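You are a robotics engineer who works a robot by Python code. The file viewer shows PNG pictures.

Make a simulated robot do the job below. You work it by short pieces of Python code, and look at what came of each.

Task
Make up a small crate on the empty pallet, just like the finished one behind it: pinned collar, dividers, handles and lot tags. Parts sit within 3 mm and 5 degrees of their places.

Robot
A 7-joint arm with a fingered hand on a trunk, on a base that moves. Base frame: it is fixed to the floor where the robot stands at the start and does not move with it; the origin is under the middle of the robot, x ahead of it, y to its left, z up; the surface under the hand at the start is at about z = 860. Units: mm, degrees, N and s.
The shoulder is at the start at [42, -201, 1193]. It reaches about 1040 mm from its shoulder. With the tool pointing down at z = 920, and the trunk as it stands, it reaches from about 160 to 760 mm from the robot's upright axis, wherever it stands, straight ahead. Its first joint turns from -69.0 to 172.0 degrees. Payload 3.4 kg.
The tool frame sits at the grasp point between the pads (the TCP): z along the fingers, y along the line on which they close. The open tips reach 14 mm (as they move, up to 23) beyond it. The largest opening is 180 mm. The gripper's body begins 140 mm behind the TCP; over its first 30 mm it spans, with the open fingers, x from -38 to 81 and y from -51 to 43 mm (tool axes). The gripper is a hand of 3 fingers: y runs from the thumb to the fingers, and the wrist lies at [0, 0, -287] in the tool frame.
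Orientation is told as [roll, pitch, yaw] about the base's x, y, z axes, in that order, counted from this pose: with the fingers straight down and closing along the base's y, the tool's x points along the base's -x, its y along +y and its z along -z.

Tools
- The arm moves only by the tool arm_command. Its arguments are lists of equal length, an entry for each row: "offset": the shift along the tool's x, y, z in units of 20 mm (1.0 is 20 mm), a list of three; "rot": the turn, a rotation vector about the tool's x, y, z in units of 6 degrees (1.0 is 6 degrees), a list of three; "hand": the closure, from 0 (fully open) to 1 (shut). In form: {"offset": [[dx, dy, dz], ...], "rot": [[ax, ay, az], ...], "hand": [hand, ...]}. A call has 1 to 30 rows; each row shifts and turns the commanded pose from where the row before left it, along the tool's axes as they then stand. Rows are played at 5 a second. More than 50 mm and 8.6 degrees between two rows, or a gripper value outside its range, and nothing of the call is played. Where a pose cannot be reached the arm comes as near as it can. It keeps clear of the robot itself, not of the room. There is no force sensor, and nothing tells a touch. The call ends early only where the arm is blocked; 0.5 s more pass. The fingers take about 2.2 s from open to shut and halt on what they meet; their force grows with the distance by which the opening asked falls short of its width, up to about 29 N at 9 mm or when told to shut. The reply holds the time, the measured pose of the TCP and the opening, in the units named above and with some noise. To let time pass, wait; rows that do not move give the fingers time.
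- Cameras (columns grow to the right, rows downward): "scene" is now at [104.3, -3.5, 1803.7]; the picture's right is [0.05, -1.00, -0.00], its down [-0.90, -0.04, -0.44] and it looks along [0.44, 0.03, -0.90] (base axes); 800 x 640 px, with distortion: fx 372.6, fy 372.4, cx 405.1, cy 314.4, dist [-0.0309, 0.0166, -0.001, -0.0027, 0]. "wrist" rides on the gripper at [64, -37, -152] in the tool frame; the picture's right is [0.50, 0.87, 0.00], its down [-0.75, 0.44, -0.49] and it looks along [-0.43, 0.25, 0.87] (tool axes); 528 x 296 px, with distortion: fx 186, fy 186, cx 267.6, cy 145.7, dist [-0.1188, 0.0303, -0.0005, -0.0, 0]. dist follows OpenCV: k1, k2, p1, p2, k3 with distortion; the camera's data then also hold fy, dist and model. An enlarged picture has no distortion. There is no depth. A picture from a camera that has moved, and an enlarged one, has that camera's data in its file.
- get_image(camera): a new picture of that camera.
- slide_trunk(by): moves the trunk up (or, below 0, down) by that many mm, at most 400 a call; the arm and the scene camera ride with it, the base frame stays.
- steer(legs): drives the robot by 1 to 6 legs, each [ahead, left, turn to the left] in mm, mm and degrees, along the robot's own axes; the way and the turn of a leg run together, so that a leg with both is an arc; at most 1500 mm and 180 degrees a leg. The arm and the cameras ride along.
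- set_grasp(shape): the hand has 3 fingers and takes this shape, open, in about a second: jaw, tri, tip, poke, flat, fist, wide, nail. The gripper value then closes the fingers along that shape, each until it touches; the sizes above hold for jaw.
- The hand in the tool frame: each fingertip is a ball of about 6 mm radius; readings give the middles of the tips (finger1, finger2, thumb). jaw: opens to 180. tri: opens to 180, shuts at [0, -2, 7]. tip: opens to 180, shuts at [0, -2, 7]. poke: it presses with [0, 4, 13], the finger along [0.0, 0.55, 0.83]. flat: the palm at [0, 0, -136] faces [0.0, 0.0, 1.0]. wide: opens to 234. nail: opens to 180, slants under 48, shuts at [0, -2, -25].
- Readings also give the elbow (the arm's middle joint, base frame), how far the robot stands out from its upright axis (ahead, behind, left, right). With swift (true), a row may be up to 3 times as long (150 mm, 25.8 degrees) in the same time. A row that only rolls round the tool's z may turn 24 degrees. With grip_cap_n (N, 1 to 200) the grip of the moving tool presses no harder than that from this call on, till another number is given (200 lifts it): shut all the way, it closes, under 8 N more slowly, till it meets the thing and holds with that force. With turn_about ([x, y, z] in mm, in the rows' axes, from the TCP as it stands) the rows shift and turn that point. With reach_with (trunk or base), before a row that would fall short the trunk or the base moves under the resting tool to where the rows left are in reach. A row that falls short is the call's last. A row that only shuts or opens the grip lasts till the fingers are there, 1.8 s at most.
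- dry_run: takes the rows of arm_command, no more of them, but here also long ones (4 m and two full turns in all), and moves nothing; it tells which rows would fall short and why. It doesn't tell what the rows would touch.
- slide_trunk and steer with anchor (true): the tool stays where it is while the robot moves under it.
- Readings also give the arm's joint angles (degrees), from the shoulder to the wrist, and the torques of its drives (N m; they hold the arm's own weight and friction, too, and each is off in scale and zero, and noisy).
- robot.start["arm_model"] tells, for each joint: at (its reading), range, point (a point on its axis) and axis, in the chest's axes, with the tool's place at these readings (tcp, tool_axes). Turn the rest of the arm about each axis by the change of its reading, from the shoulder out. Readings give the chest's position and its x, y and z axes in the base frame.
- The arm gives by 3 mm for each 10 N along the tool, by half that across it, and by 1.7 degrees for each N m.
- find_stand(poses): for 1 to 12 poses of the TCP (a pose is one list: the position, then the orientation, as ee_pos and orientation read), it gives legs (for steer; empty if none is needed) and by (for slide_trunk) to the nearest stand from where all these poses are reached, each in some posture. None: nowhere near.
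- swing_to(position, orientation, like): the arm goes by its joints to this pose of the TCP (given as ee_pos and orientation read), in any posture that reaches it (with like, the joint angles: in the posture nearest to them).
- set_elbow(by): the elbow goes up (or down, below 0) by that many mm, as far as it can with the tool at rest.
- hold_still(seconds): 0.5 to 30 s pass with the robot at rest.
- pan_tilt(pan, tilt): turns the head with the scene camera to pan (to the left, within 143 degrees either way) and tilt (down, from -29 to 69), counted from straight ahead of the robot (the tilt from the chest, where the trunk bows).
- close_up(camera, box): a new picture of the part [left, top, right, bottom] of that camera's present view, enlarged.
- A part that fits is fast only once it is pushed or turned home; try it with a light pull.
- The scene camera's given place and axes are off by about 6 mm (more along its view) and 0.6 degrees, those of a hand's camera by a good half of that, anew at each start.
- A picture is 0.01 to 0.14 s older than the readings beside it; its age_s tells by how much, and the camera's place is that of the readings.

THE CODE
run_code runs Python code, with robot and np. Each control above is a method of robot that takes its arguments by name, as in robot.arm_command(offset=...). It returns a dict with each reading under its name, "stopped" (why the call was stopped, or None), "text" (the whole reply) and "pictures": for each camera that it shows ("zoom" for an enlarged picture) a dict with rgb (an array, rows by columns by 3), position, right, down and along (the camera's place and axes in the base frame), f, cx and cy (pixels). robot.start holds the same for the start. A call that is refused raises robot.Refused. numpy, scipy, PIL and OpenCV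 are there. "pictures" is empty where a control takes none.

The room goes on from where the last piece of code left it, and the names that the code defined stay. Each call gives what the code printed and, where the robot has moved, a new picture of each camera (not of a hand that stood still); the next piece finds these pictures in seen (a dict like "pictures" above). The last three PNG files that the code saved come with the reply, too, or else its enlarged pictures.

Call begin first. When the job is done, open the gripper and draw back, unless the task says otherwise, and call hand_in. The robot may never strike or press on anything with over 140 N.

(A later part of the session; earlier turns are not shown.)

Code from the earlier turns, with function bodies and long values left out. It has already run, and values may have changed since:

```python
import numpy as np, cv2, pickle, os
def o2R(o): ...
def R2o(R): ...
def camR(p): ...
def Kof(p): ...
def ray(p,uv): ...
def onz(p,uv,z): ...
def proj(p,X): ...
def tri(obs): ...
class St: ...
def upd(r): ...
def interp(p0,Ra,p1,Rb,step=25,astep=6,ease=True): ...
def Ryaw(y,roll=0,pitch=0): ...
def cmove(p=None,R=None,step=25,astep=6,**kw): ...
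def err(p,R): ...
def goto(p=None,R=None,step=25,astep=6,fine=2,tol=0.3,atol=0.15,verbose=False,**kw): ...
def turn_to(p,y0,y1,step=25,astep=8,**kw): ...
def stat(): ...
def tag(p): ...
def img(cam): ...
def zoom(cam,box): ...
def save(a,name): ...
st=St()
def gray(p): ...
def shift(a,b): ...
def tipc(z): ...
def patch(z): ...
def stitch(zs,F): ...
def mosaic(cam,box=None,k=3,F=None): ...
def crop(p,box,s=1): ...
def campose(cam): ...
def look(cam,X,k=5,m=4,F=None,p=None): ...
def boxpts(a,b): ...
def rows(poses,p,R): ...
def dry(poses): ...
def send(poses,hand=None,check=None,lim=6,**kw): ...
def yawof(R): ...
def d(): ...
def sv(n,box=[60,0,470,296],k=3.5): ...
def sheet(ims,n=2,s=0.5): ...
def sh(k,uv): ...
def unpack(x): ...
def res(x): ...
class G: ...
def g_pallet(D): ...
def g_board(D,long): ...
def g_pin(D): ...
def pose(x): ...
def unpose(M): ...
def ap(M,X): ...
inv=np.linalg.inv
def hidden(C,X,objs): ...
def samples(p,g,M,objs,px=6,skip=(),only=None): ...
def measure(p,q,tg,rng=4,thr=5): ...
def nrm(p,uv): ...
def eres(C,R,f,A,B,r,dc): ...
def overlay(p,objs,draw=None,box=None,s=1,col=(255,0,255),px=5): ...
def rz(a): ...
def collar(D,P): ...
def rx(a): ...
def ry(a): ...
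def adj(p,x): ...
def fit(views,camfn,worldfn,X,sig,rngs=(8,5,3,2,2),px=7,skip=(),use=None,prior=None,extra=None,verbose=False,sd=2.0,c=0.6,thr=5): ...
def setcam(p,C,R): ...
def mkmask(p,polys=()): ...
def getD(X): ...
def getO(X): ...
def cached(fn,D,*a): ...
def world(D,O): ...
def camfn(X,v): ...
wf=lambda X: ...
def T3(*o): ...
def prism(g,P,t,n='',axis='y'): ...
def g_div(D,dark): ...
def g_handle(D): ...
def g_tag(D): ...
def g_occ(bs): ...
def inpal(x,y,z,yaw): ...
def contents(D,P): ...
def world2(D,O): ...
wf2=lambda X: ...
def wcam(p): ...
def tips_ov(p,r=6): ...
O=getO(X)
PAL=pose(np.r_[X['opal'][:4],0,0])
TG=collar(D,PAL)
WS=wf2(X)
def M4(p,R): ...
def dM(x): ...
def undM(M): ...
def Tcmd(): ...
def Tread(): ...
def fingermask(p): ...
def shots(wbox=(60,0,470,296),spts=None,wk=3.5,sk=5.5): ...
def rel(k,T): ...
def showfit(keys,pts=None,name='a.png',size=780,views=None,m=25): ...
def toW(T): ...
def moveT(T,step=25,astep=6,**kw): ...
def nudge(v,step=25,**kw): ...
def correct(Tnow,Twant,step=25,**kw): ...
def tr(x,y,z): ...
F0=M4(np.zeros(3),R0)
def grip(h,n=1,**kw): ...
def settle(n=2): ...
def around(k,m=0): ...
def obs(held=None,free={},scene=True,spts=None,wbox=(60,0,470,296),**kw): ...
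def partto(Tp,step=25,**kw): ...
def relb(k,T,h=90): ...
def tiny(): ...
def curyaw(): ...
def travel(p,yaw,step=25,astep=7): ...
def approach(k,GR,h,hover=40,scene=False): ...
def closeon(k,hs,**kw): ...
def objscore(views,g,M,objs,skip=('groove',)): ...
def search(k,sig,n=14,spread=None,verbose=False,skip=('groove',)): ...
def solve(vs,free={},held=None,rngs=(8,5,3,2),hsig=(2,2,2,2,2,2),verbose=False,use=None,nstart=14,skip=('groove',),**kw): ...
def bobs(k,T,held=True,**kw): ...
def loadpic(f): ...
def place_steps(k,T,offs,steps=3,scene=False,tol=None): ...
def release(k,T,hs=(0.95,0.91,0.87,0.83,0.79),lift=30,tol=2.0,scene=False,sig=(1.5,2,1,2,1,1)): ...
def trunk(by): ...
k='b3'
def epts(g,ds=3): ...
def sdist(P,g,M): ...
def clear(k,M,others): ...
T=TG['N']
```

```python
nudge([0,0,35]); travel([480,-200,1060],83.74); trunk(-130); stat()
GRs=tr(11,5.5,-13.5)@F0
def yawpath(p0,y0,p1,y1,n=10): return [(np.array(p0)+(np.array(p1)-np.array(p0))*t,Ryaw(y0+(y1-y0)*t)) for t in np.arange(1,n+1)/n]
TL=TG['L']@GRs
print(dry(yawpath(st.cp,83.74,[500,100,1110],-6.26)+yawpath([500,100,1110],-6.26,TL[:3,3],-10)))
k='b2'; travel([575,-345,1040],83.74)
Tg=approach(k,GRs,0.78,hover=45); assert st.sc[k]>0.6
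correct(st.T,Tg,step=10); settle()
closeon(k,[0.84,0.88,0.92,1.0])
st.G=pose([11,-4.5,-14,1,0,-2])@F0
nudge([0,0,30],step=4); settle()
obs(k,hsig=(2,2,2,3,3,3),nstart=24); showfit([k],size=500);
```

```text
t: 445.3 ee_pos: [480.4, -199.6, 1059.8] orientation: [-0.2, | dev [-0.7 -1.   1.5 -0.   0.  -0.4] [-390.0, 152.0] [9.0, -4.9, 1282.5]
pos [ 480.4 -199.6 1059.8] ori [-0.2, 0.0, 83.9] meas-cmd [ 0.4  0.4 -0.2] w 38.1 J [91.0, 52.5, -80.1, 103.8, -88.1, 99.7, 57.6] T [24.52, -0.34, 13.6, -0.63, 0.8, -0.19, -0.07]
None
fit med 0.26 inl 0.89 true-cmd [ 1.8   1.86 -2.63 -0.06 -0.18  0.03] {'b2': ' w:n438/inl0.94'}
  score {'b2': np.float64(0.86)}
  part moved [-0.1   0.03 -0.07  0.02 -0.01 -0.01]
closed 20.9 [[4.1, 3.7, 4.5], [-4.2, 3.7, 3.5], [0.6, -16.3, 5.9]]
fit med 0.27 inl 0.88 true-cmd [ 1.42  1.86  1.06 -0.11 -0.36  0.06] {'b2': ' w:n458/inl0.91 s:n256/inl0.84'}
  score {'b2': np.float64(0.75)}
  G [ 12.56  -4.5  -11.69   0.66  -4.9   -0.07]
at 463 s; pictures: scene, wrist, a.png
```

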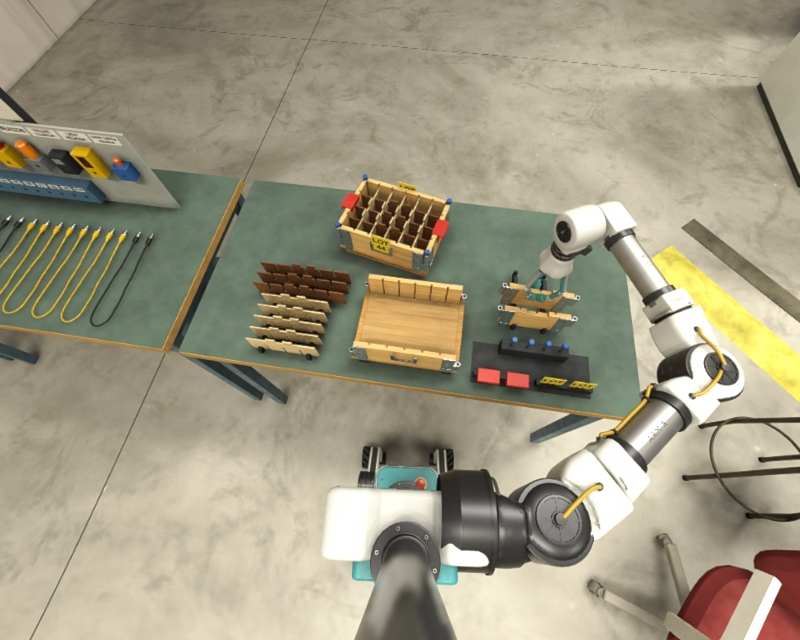

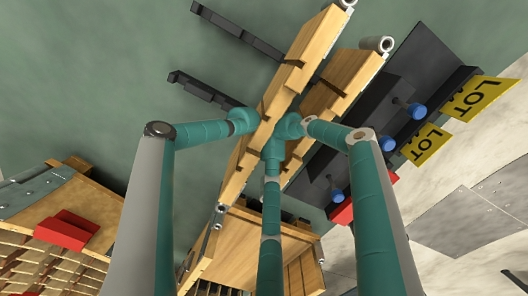

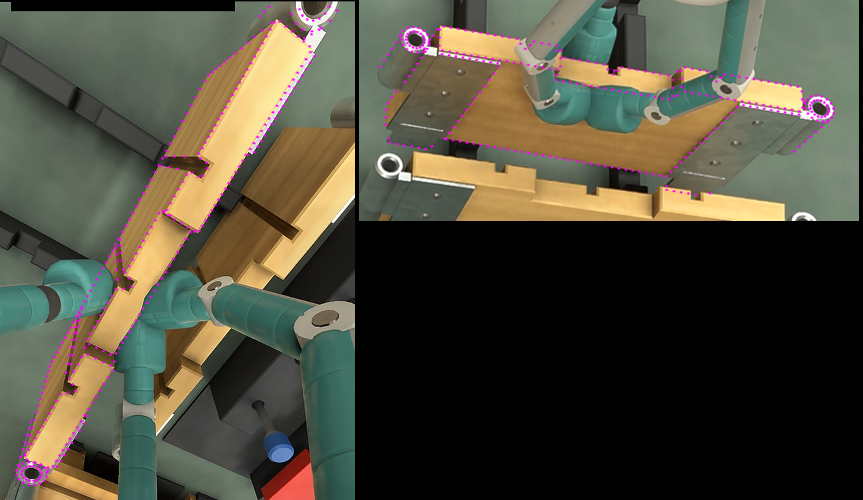

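```python
T=TG['L']
partto(pose([570,-350,1060,83.74]),step=10,astep=1.5); partto(pose([530,-300,1120,83.74]),step=15)
partto(pose([490,-50,1122,38]),step=18,astep=4); partto(T@tr(0,4,122),step=18,astep=4); settle(); stat()
bobs(k,T,hsig=(2,2,2,3,3,3)); assert st.sc[k]>0.55
place_steps(k,T,[[0,4,65]],steps=8,scene=True); print(clear(k,T@tr(0,2,20),['b3','b4'])); showfit([k,'b3','b4'],size=600);
```

```text
pos [ 521.1  158.3 1104.6] ori [0.8, 4.6, -6.1] meas-cmd [-0.78  3.46 -0.42] w 20.6 J [101.0, 1.0, -90.6, 62.9, -76.5, 95.2, 158.8] T [32.71, 1.91, 13.98, -1.64, 1.19, -0.1, -0.06]
fit med 0.20 inl 0.88 true-cmd [-0.71  3.01 -0.73  0.06 -0.23  0.14] {'b2': ' w:n462/inl0.92 s:n233/inl0.80'}
  score {'b2': np.float64(0.71)}
  G [ 13.28  -4.37 -11.03   0.61  -7.54  -0.45]
  top [ -1.84   7.   120.62   0.15  -2.87   0.49] bot [  2.67   7.26 120.74   0.15  -2.87   0.49]
fit med 0.19 inl 0.89 true-cmd [-0.11  2.42 -0.28  0.03 -0.31  0.28] {'b2': ' w:n469/inl0.92 s:n232/inl0.76'}
  score {'b2': np.float64(0.72)}
  G [ 13.36  -4.39 -10.99   0.57  -7.81  -0.46]
  -> top [ 0.58  3.42 65.36  0.01 -0.35  0.15] bot [ 1.13  3.44 65.36  0.01 -0.35  0.15]
{'b3': 3.3, 'b4': 3.7}
at 479 s; pictures: scene, wrist, a.png
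```

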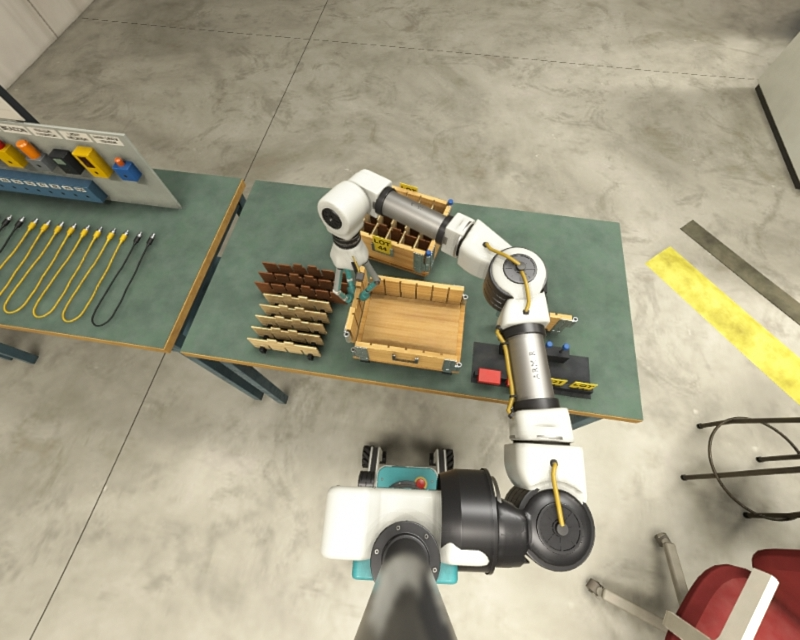

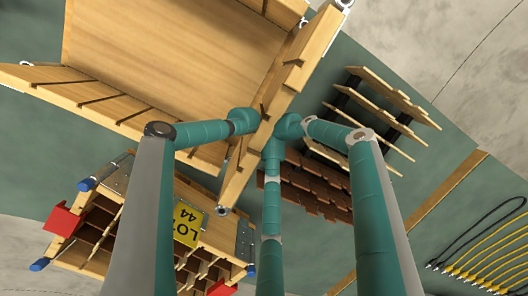

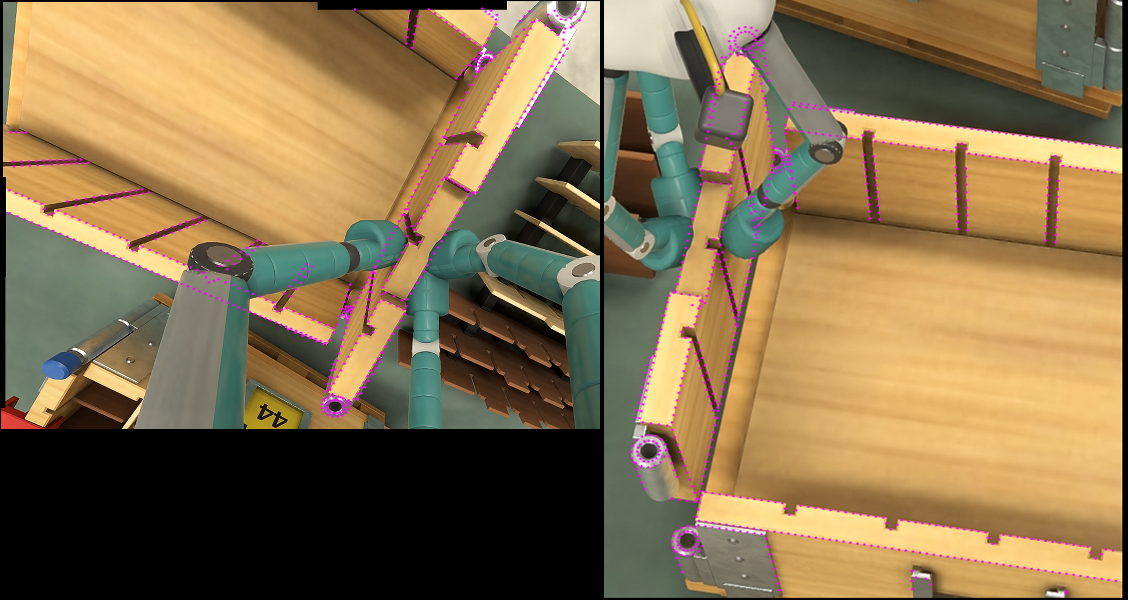

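```python
place_steps(k,T,[[0,2.5,48],[0,2.2,16],[0,1.8,4]],steps=4,scene=True); tiny()
```

```text
fit med 0.19 inl 0.89 true-cmd [ 0.04  1.97 -0.67  0.04 -0.14  0.43] {'b2': ' w:n468/inl0.90 s:n211/inl0.81'}
  score {'b2': np.float64(0.73)}
  G [ 13.4   -4.4  -10.99   0.54  -7.94  -0.48]
  -> top [ 0.21  2.03 47.66  0.02  0.05  0.17] bot [ 0.13  2.06 47.66  0.02  0.05  0.17]
fit med 0.19 inl 0.86 true-cmd [ 0.06  1.92 -0.8   0.13 -0.06  0.11] {'b2': ' w:n471/inl0.89 s:n201/inl0.80'}
  score {'b2': np.float64(0.74)}
  G [ 13.44  -4.38 -10.91   0.56  -8.08  -0.49]
  -> top [-0.04  2.23 15.8   0.06 -0.05 -0.32] bot [ 0.04  2.33 15.8   0.06 -0.05 -0.32]
fit med 0.20 inl 0.86 true-cmd [-0.25  2.22 -0.68 -0.25 -0.1   0.28] {'b2': ' w:n467/inl0.89 s:n186/inl0.80'}
  score {'b2': np.float64(0.72)}
  G [ 13.45  -4.38 -10.89   0.54  -8.12  -0.49]
  -> top [-0.35  2.12  4.11 -0.36 -0.12  0.17] bot [-0.15  1.55  4.11 -0.36 -0.12  0.17]
at 487 s; pictures: scene, wrist, a.png
```

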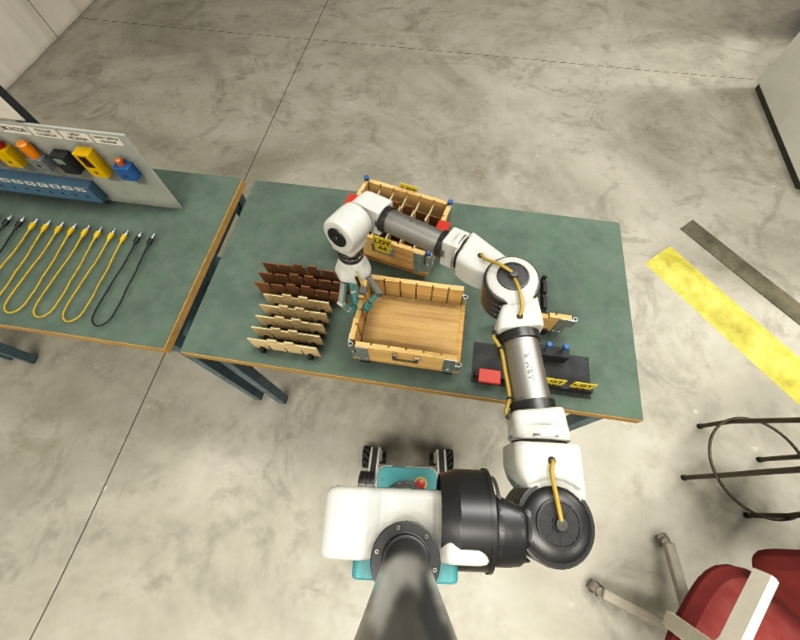

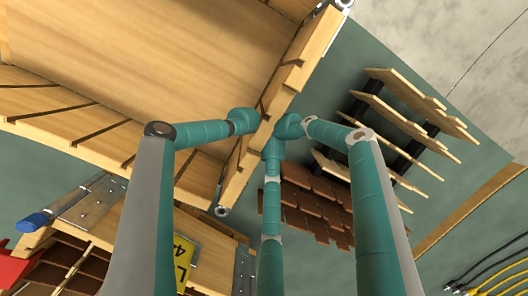

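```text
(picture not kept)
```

```python
place_steps(k,T,[[0.2,0.2,2],[0.2,0.1,-2]],steps=1,scene=True)
def knoff(a,b):
    o=[]
    for s in(-1,1):
        pa=ap(WS[a][1],[s*104,1,-45])
        c=[ap(WS[j][1],[t*144,1,-46]) for j in b for t in(-1,1)]; pb=min(c,key=lambda q:np.linalg.norm(q-pa)); o.append((PAL[:3,:3].T@(pa-pb))[:2].round(2))
    return o
print(knoff(k,['b3','b4'])); tiny()
```

```text
fit med 0.20 inl 0.86 true-cmd [ 0.    2.43 -0.21 -0.06 -0.15 -0.07] {'b2': ' w:n469/inl0.90 s:n187/inl0.82'}
  score {'b2': np.float64(0.7)}
  G [ 13.45  -4.37 -10.87   0.57  -8.14  -0.51]
  -> top [ 0.38  0.46  2.42  0.17 -0.05 -0.33] bot [ 0.47  0.73  2.42  0.17 -0.05 -0.33]
fit med 0.19 inl 0.86 true-cmd [-0.12  2.61  1.29 -0.15 -0.22  0.12] {'b2': ' w:n412/inl0.89 s:n162/inl0.75'}
  score {'b2': np.float64(0.7)}
  G [ 13.54  -4.44 -11.07   0.05  -8.06  -0.5 ]
  -> top [ 0.01  0.19 -0.29  0.44 -0.01  0.14] bot [ 0.02  0.87 -0.29  0.44 -0.01  0.14]
[array([-0.14,  0.05]), array([-0.19,  0.56])]
at 491 s; pictures: scene, wrist, a.png
```

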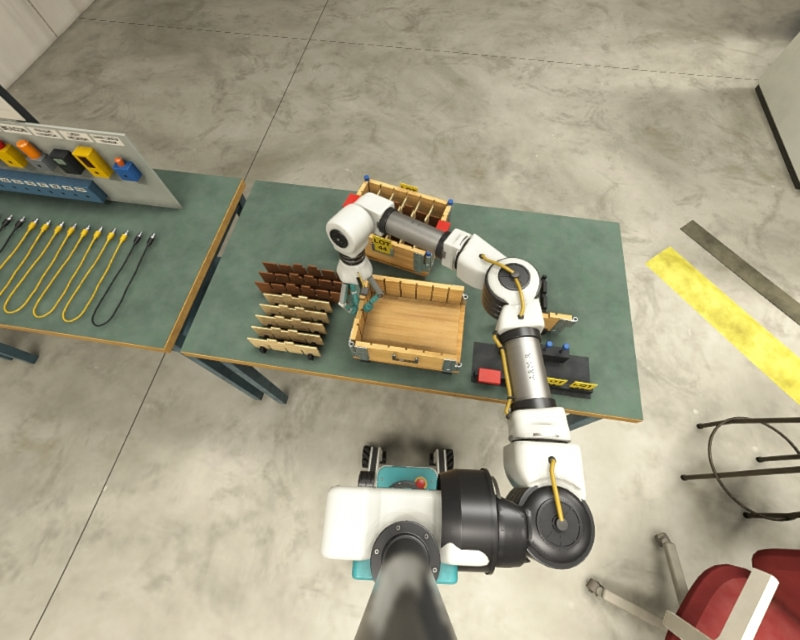

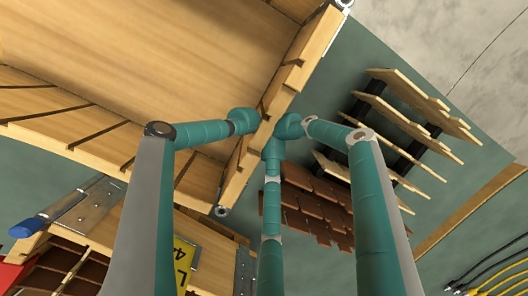

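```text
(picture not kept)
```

```python
nudge([0,0,3.0],step=1.5); settle()
correct(WS[k][1],T@pose([0.2,-0.4,-0.3,-0.05,0,0]),step=1); settle(); obs(k); print('  -> top',rel(k,T),'bot',relb(k,T))
nudge([0,0,-3.0],step=1.5); settle(); obs(k); print('  -> top',rel(k,T),'bot',relb(k,T)); print(knoff(k,['b3','b4']))
if np.abs(relb(k,T)[:3]-[.2,.2,0]).max()<0.6:
    nudge([0,0,0.8]); release(k,T,scene=True,lift=40); print(relb(k,T),knoff(k,['b3','b4']))
tiny()
```

```text
fit med 0.20 inl 0.86 true-cmd [ 0.58  2.83  0.59 -0.21 -0.28  0.29] {'b2': ' w:n410/inl0.86 s:n164/inl0.70'}
  score {'b2': np.float64(0.69)}
  G [ 13.56  -4.41 -10.88   0.16  -8.36  -0.36]
  -> top [ 0.81 -0.09  1.82 -0.18 -0.36 -0.01] bot [ 1.38 -0.37  1.82 -0.18 -0.36 -0.01]
fit med 0.20 inl 0.86 true-cmd [ 0.72  2.41  1.25 -0.14 -0.31  0.29] {'b2': ' w:n410/inl0.87 s:n163/inl0.75'}
  score {'b2': np.float64(0.69)}
  G [ 13.29  -4.38 -11.11  -0.    -7.98  -0.37]
  -> top [ 1.29 -0.48 -0.34  0.07 -0.01 -0.01] bot [ 1.3  -0.37 -0.34  0.07 -0.01 -0.01]
[array([ 1.14, -0.62]), array([ 1.09, -0.68])]
at 494 s; pictures: scene, wrist, a.png
```

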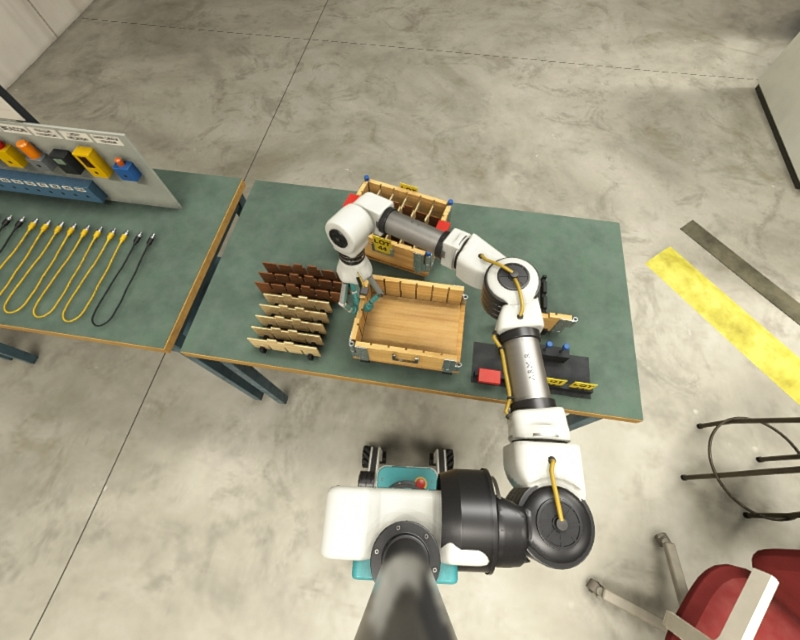

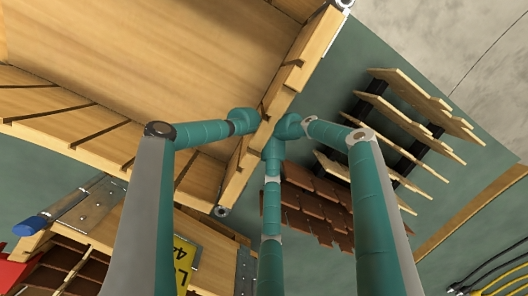

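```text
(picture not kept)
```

```python
def servo(k,T,want,axes=(0,1),h=45,tol=0.3,n=6,gain=0.8,scene=False):
    for i in range(n):
        e=np.zeros(3); r=relb(k,T,h)
        for a in axes: e[a]=want[a]-r[a]
        if np.abs(e).max()<tol: return True
        nudge(T[:3,:3]@e*gain,step=1); settle(); obs(k,scene=scene); print('  -> top',rel(k,T),'mid',relb(k,T,h)); assert st.sc[k]>0.5
    return False
import io,contextlib
def quiet(f,*a,**kw):
    b=io.StringIO()
    try:
        with contextlib.redirect_stdout(b): return f(*a,**kw)
    finally: print('\n'.join(l for l in b.getvalue().split('\n') if l and not l.startswith(('fit med','  score','  G '))))
nudge([0,0,0.8]); print(quiet(servo,k,T,[0.2,0.1,0],scene=True)); print(knoff(k,['b3','b4'])); tiny()
```

```text
-> top [ 0.58 -0.48 -0.33  0.09 -0.01 -0.01] mid [ 0.58 -0.41 -0.33  0.09 -0.01 -0.01]
  -> top [-0.32  0.39 -0.27 -0.45  0.    0.01] mid [-0.32  0.03 -0.27 -0.45  0.    0.01]
  -> top [-0.34  0.48 -0.27 -0.52 -0.    0.01] mid [-0.34  0.07 -0.27 -0.52 -0.    0.01]
  -> top [ 0.41  0.67 -0.24 -0.39  0.02  0.15] mid [ 0.4   0.36 -0.24 -0.39  0.02  0.15]
True
[array([ 0.23, -0.12]), array([0.19, 0.39])]
at 498 s; pictures: scene, wrist, a.png
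```

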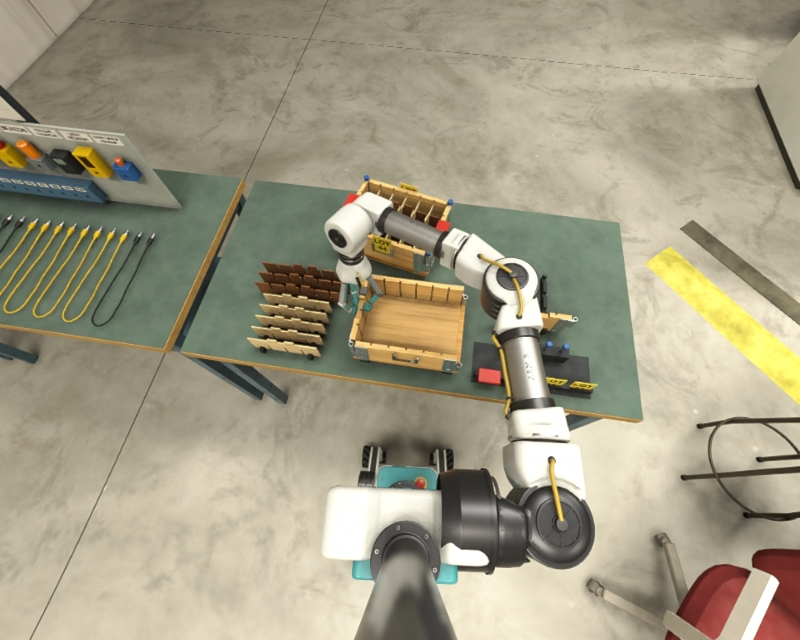

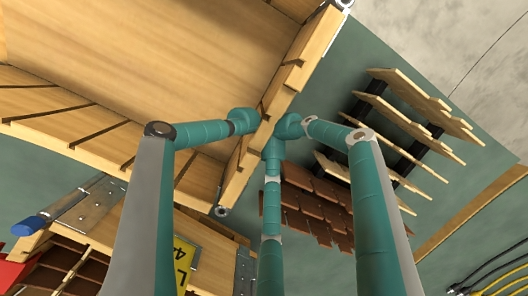

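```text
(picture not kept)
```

```python
quiet(release,k,T,scene=True,lift=45); print(relb(k,T),knoff(k,['b3','b4']),st.sc)
nudge([0,0,25]); travel([500,-100,1070],40); travel([525,-340,1040],83.74)
k='b1'; GRs=tr(10,5.5,-16)@F0
for i in range(1,5): WS['pin%d'%i]=(WS['pin%d'%i][0],pose(O['pin%d'%i]))
Tg=approach(k,GRs,0.78,hover=48); assert st.sc[k]>0.6
correct(st.T,Tg,step=10); settle()
closeon(k,[0.84,0.88,0.92,1.0])
st.G=pose([11,-4.5,-15,0,0.5,-3])@F0
nudge([0,0,30],step=4); settle()
obs(k,hsig=(2,2,2,3,3,3),nstart=24); showfit([k],size=500);
```

```text
opened 38.5 [[21.9, 13.2, 6.5], [-20.8, 13.1, 7.1], [-0.5, -25.3, 6.6]] top [ 0.5  -0.2  -0.32  0.09  0.01  0.16]
  lifted top [ 0.48 -0.22 -0.24  0.33  0.06  0.15]
[ 0.39  0.3  -0.24  0.33  0.06  0.15] [array([ 0.27, -0.46]), array([0.23, 0.09])] {'b2': np.float64(0.73)}
fit med 0.26 inl 0.89 true-cmd [ 2.66  2.86  0.48 -0.04 -0.16  0.46] {'b1': ' w:n434/inl0.92'}
  score {'b1': np.float64(0.85)}
  part moved [ 0.05 -0.11  0.14 -0.04  0.04  0.02]
closed 21.0 [[5.0, 4.6, 4.1], [-4.2, 4.0, 4.1], [-0.3, -16.3, 5.8]]
fit med 0.27 inl 0.86 true-cmd [ 2.    2.12  2.18  0.1  -0.22  0.38] {'b1': ' w:n458/inl0.90 s:n262/inl0.85'}
  score {'b1': np.float64(0.74)}
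  G [  9.93  -6.39 -15.2    1.06  -2.06  -1.11]
at 529 s; pictures: scene, wrist, a.png
```

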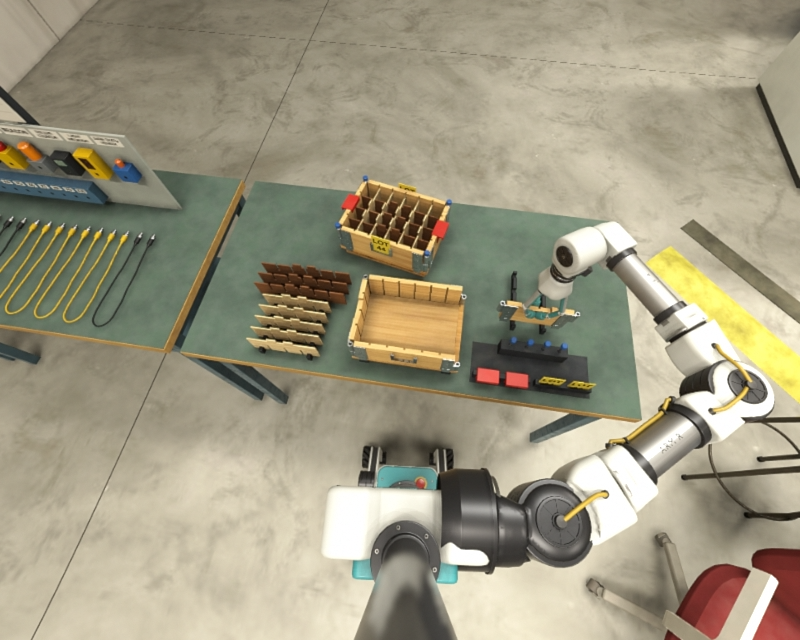

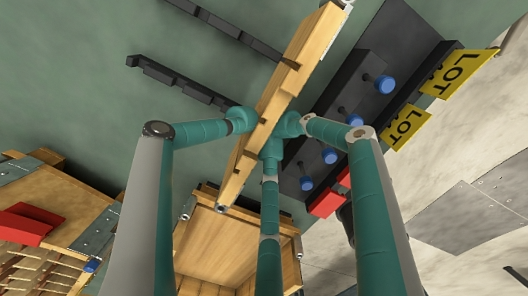

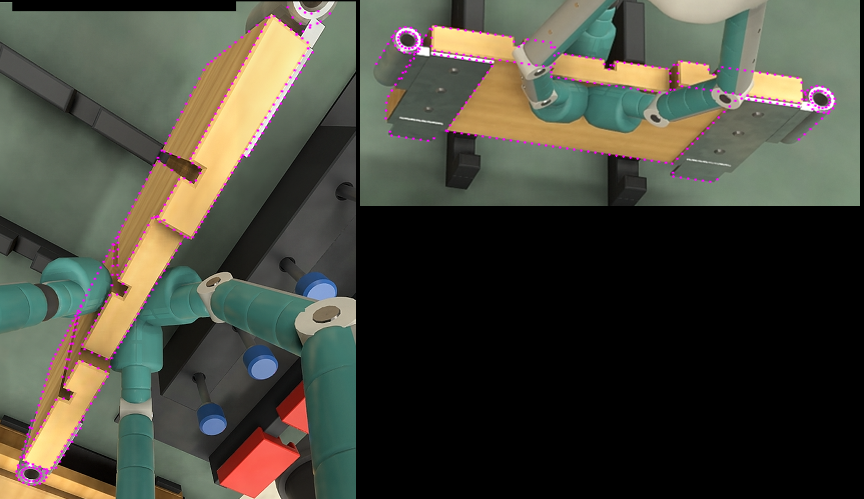

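```python
T=TG['R']
partto(pose([525,-340,1085,83.74]),step=12,astep=1.5); partto(pose([500,-300,1085,128]),step=15,astep=4); partto(T@tr(0,60,88),step=15,astep=4); partto(T@tr(0,12,80),step=10); settle(); stat()
quiet(bobs,k,T,hsig=(2,2,2,3,3,3)); assert st.sc[k]>0.55
quiet(place_steps,k,T,[[0,3,60],[0,2.2,16],[-0.2,1.6,4]],steps=5,scene=True); print(st.sc,undM(st.G@F0)); showfit([k,'b3','b4'],size=600);
```

```text
pos [ 468.9 -151.7 1061.7] ori [1.2, 2.0, 172.7] meas-cmd [2.08 2.41 1.44] w 20.5 J [89.7, 47.4, -81.9, 107.2, -91.0, 97.4, -23.2] T [27.12, 0.71, 15.51, -0.69, 0.95, -0.12, -0.04]
  top [-1.7  10.31 81.09 -0.75 -1.56 -0.05] bot [ 0.75  9.12 81.13 -0.75 -1.56 -0.05]
  -> top [-0.18  3.09 60.63 -0.16  0.02 -0.08] bot [-0.2   2.84 60.63 -0.16  0.02 -0.08]
  -> top [ 0.38  2.6  15.64  0.26 -0.11 -0.09] bot [ 0.55  3.01 15.64  0.26 -0.11 -0.09]
  -> top [-0.27  1.11  4.13  0.17  0.22  0.38] bot [-0.62  1.38  4.13  0.17  0.22  0.38]
{'b1': np.float64(0.62)} [ 10.46  -5.85 -14.76   1.64  -3.75  -0.97]
at 549 s; pictures: scene, wrist, a.png
```

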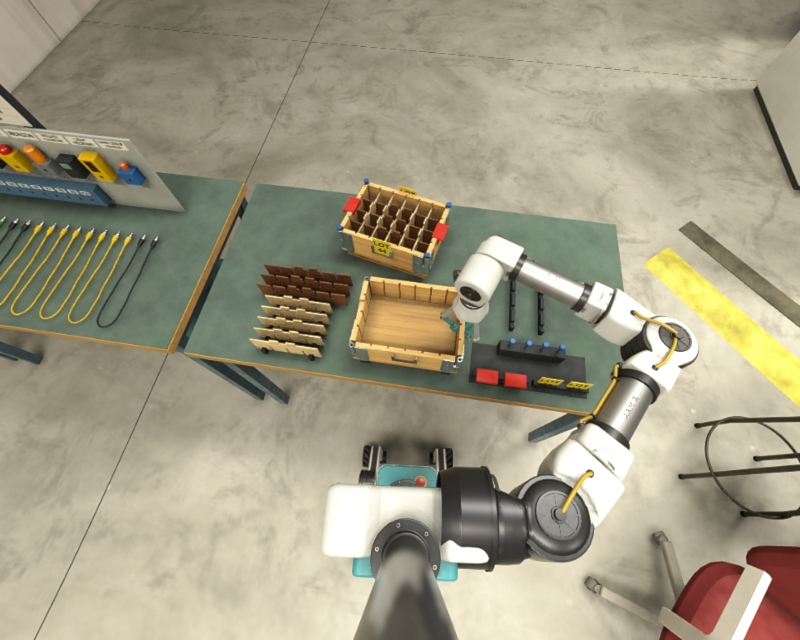

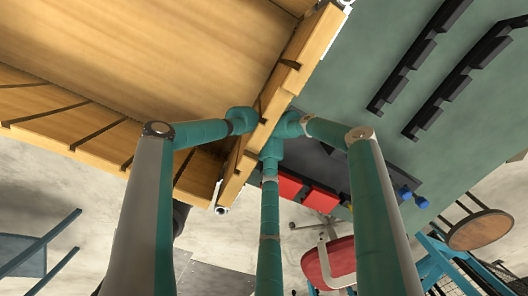

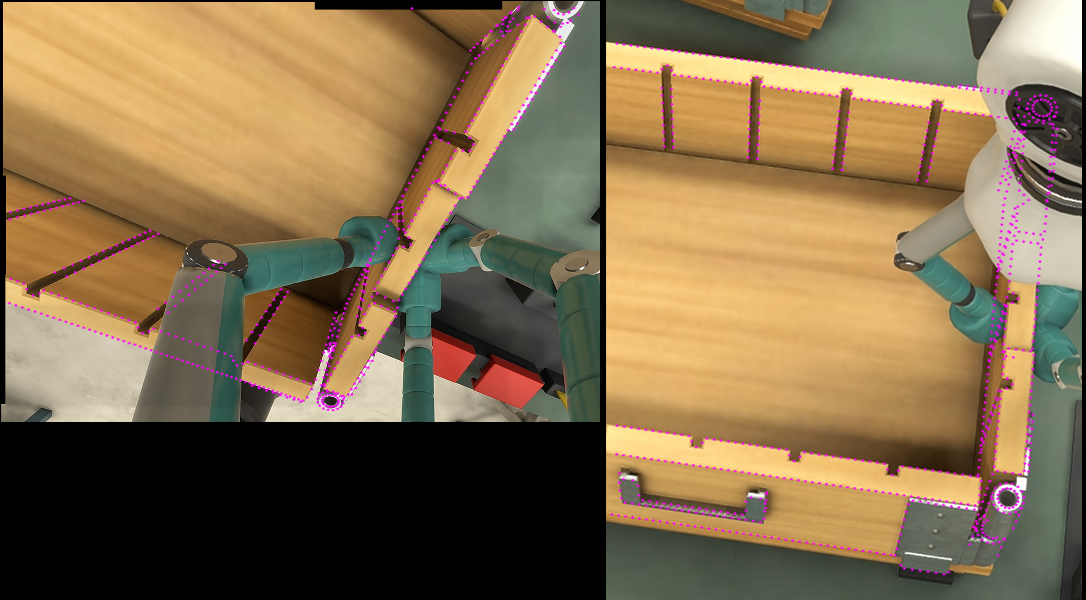

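```python
quiet(place_steps,k,T,[[-0.2,-0.2,2],[-0.2,-0.3,-2]],steps=1,scene=True); print(knoff(k,['b3','b4']))
nudge([0,0,0.8]); print(quiet(servo,k,T,[-0.2,-0.2,0],h=80,tol=0.35,scene=True)); print(knoff(k,['b3','b4']),st.sc); tiny()
```

```text
-> top [-0.54 -0.15  1.43 -0.31 -0.02  0.02] bot [-0.51 -0.64  1.44 -0.31 -0.02  0.02]
  -> top [-0.73 -0.37 -0.16 -0.11  0.02  0.02] bot [-0.77 -0.53 -0.16 -0.11  0.02  0.02]
[array([0.46, 0.25]), array([0.61, 0.19])]
  -> top [-0.04 -0.04 -0.11 -0.09  0.01  0.03] mid [-0.05 -0.17 -0.11 -0.09  0.01  0.03]
True
[array([-0.25, -0.07]), array([-0.09, -0.15])] {'b1': np.float64(0.63)}
at 554 s; pictures: scene, wrist, a.png
```

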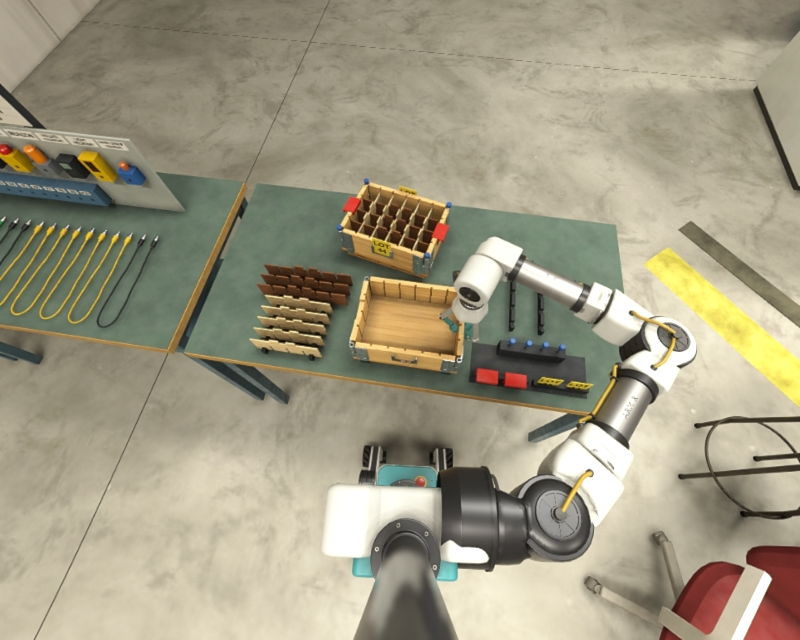

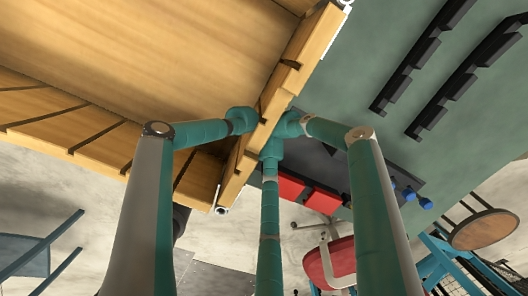

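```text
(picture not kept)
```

```python
quiet(release,k,T,scene=True,lift=45); print(relb(k,T),knoff(k,['b3','b4']),st.sc)
nudge([0,0,25]); travel([480,-330,1040],120); travel([452,-283,1000],83.74); settle()
fr={'pin%d'%i:[1,1,.5,1.5,1.5,0] for i in range(1,5)}; fr.update({j:[.5,.5,.2,.3,.1,.2] for j in['b1','b2','b3','b4']})
quiet(obs,None,fr,spts=boxpts([340,-450,880],[720,200,1000]))
print(st.sc); 
for j in fr: print(j,st.Y['o'+j])
print(knoff('b1',['b3','b4']),knoff('b2',['b3','b4']))
showfit(['pin1','pin2','pin3','pin4']);
```

```text
opened 37.3 [[21.7, 11.7, 6.5], [-22.1, 12.4, 7.2], [0.2, -25.4, 7.3]] top [ 0.   -0.16 -0.07 -0.03  0.    0.03]
  lifted top [-0.08 -0.29 -0.06  0.8   0.02  0.03]
[-0.11  0.97 -0.05  0.8   0.02  0.03] [array([-0.2 , -0.52]), array([-0.04, -0.61])] {'b1': np.float64(0.62)}

{'pin1': np.float64(0.67), 'pin2': np.float64(0.37), 'pin3': np.float64(0.76), 'pin4': np.float64(0.84), 'b1': np.float64(0.59), 'b2': np.float64(0.45), 'b3': np.float64(0.77), 'b4': np.float64(0.46)}
pin1 [-2.44  0.84 -0.08  0.18 -1.1  -0.  ]
pin2 [-0.94 -0.08  0.06  0.37  0.24 -0.  ]
pin3 [-0.02  0.   -0.1   0.13 -0.23  0.  ]
pin4 [-0.08  0.11 -0.04  0.11 -0.07  0.  ]
b1 [-0.05  0.1  -0.21 -0.63  0.02 -0.05]
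b2 [-0.03 -0.05 -0.07  0.05 -0.01  0.04]
b3 [ 0.11 -0.11 -0.46 -0.12 -0.03 -0.02]
b4 [ 0.01 -0.03  0.01  0.06 -0.01 -0.05]
[array([-0.02, -0.22]), array([-0.14, -0.26])] [array([ 0.01, -0.66]), array([0.07, 0.16])]
at 569 s; pictures: scene, wrist, a.png
```

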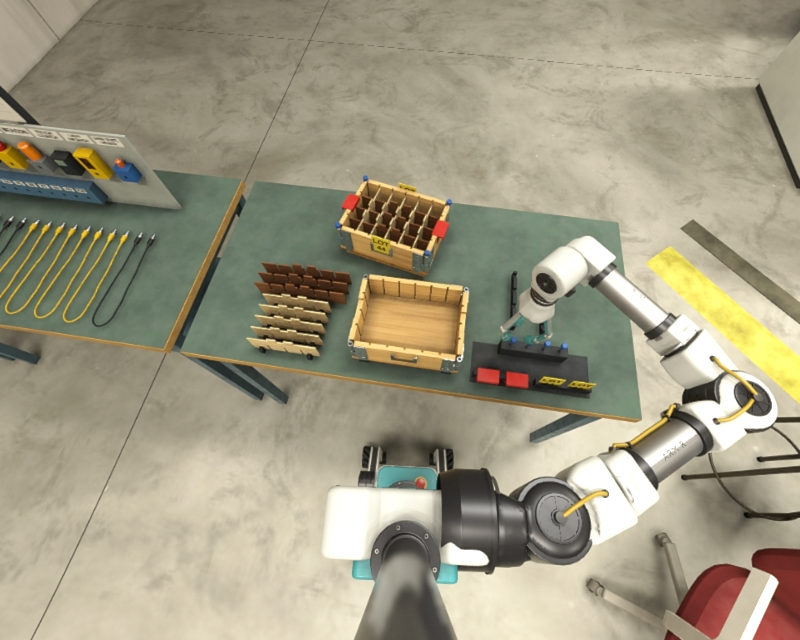

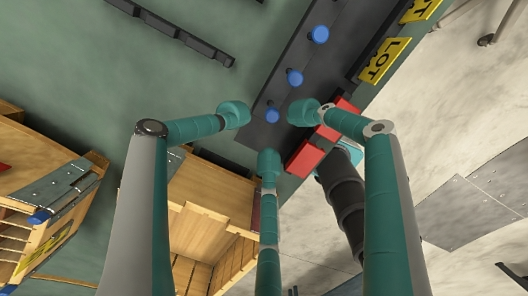

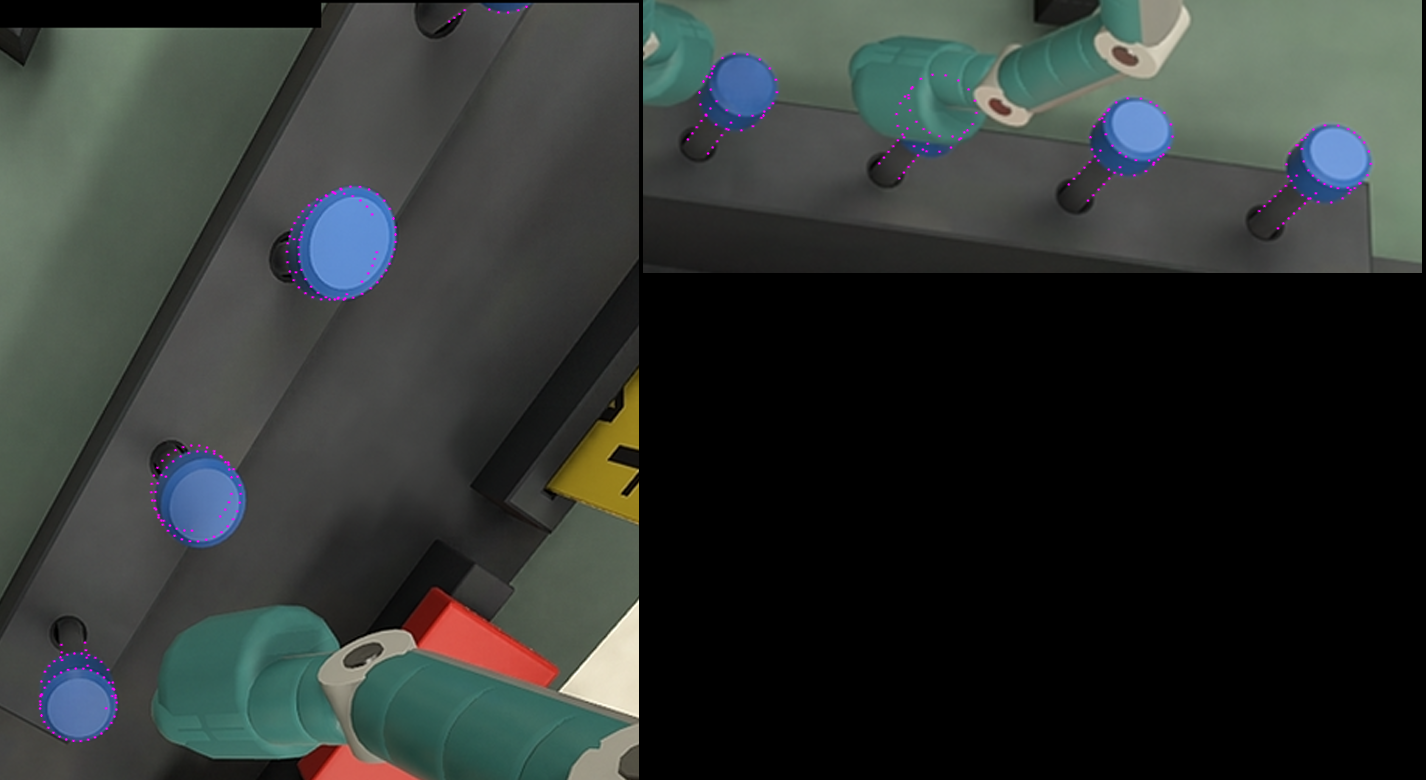

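```python
def upright(k,T):
    r=rel(k,T); WS[k]=(WS[k][0],T@pose([r[0],r[1],-0.1,r[5]]))
BT={'b1':TG['R'],'b2':TG['L'],'b3':TG['N'],'b4':TG['F']}
for j in BT: upright(j,BT[j]); print(j,rel(j,BT[j]))
def g_pin2(L=80,tip=6):
    g=G(); g.circ(0,0,1.5,6.45,n='ptop'); g.circ(0,0,0,7.95,n='ptop'); g.cyl(0,0,-10,0,7.95,n='phead'); g.circ(0,0,-10.1,7.95,n='pbot')
    g.cyl(0,0,-L+tip,-17,2.95,n='shaft'); g.occ(np.array([-7.3,-3,-10]),np.array([7.3,3,1.5])); g.occ(np.array([-3,-7.3,-10]),np.array([3,7.3,1.5]))
    return g.done()
gq=g_pin2(45)
for j in WS:
    if j.startswith(('pin','mp')): WS[j]=(gq,WS[j][1])
k='pin3'; GP=pose([0,0,1,83.74])@F0
WS[k]=(gq,pose(O[k])); grip(0.85); moveT(tr(0,0,30)@WS[k][1]@GP); settle()
obs(None,{k:[1,1,.3,.3,.3,0]},scene=False); print(st.Y['o'+k])
Tg=pose(WS[k][1][:3,3])@GP
correct(st.T,Tg,step=6); settle(); obs(None,{},scene=False); print(undM(inv(Tg)@st.T))
if np.abs(undM(inv(Tg)@st.T)[:3]).max()>0.7: correct(st.T,Tg,step=1); settle()
w,f=grip(1.0,1,grip_cap_n=12); w,f=grip(1.0,4); print(w,f.tolist())
obs(None,{k:[1,1,1,2,2,0]},spts=boxpts([420,-400,900],[460,-350,970])); st.G=inv(st.T)@WS[k][1]; print(st.Y['o'+k],undM(st.G@GP)); showfit([k],size=500,m=60);
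```

```text
b1 [-0.13 -0.18 -0.1   0.    0.   -0.03]
b2 [ 0.45 -0.27 -0.1   0.    0.    0.19]
b3 [ 0.35 -0.47 -0.1   0.    0.   -0.02]
b4 [-0.15  0.24 -0.1   0.    0.   -0.03]
fit med 0.31 inl 0.89 true-cmd [1.95 1.82 1.44 0.18 0.02 0.18] {'pin3': ' w:n45/inl0.98'}
  score {'pin3': np.float64(0.9)}
[ 0.01  0.04  0.04  0.02 -0.01  0.  ]
fit med 0.31 inl 0.86 true-cmd [ 1.64  2.37  0.45 -0.08 -0.37  0.37] {}
[-0.51  0.37  0.98  0.42  0.21 -0.19]
12.8 [[10.3, 5.6, 6.5], [-9.8, 5.7, 7.6], [-0.2, -10.8, 5.7]]
fit med 0.29 inl 0.87 true-cmd [ 1.08  1.73  0.99 -0.27 -0.16 -0.04] {'pin3': ' w:n19/inl1.00 s:n4/inl1.00'}
  score {'pin3': np.float64(0.62)}
[-2.01 -0.32  0.52  0.34 -0.92 -0.  ] [-0.13  1.48  0.03  1.06 -0.68 -0.4 ]
at 578 s; pictures: scene, wrist, a.png
```

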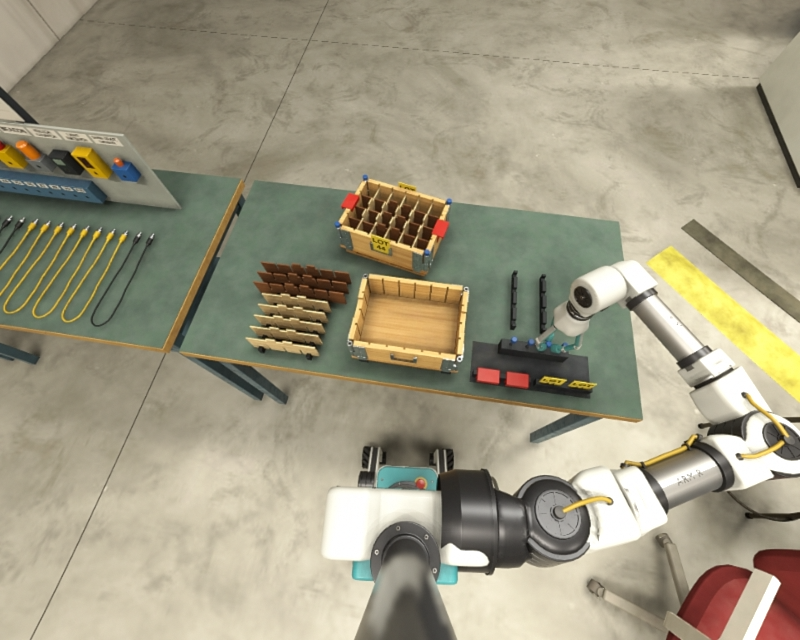

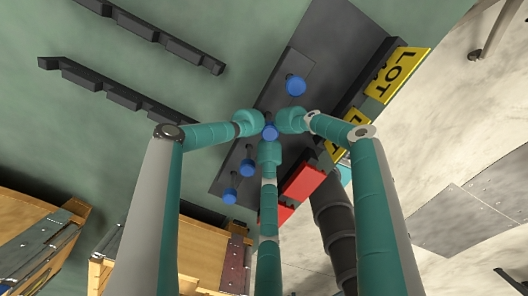

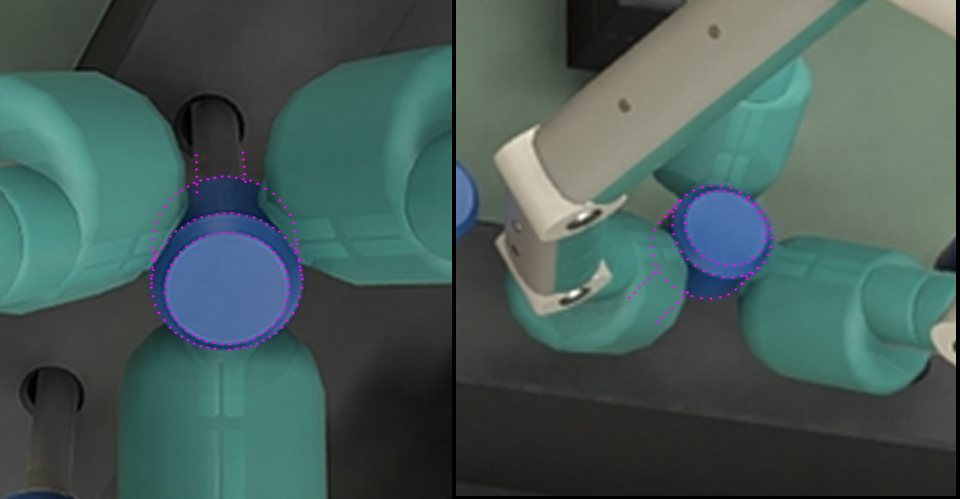

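```python
nudge([0,0,60],step=4); nudge([0,0,50],step=10); settle(); print(st.r['fingertips'],st.r['grip_width'])
vs=shots((60,0,470,296),ap(Tread(),boxpts([-30,-30,-10],[30,30,110])),sk=6); st.raw=vs
solve(vs,{},k,hsig=(1,1,1,3,3,0)); print(undM(st.G@GP))
a=showfit([k],pts=ap(WS[k][1],[[0,0,5],[0,0,-110]]),size=700,m=60)
```

```text
[[10.1, 5.3, 6.9], [-9.8, 5.7, 7.6], [0.6, -11.8, 6.5]] 13.5
fit med 0.22 inl 0.89 true-cmd [ 2.06  0.82  1.67 -0.31 -0.15 -0.03] {'pin3': ' w:n16/inl1.00 s:n6/inl1.00'}
  score {'pin3': np.float64(0.85)}
[ 0.27  1.04 -0.11  1.39 -1.43 -0.41]
at 584 s; pictures: scene, wrist, a.png
```

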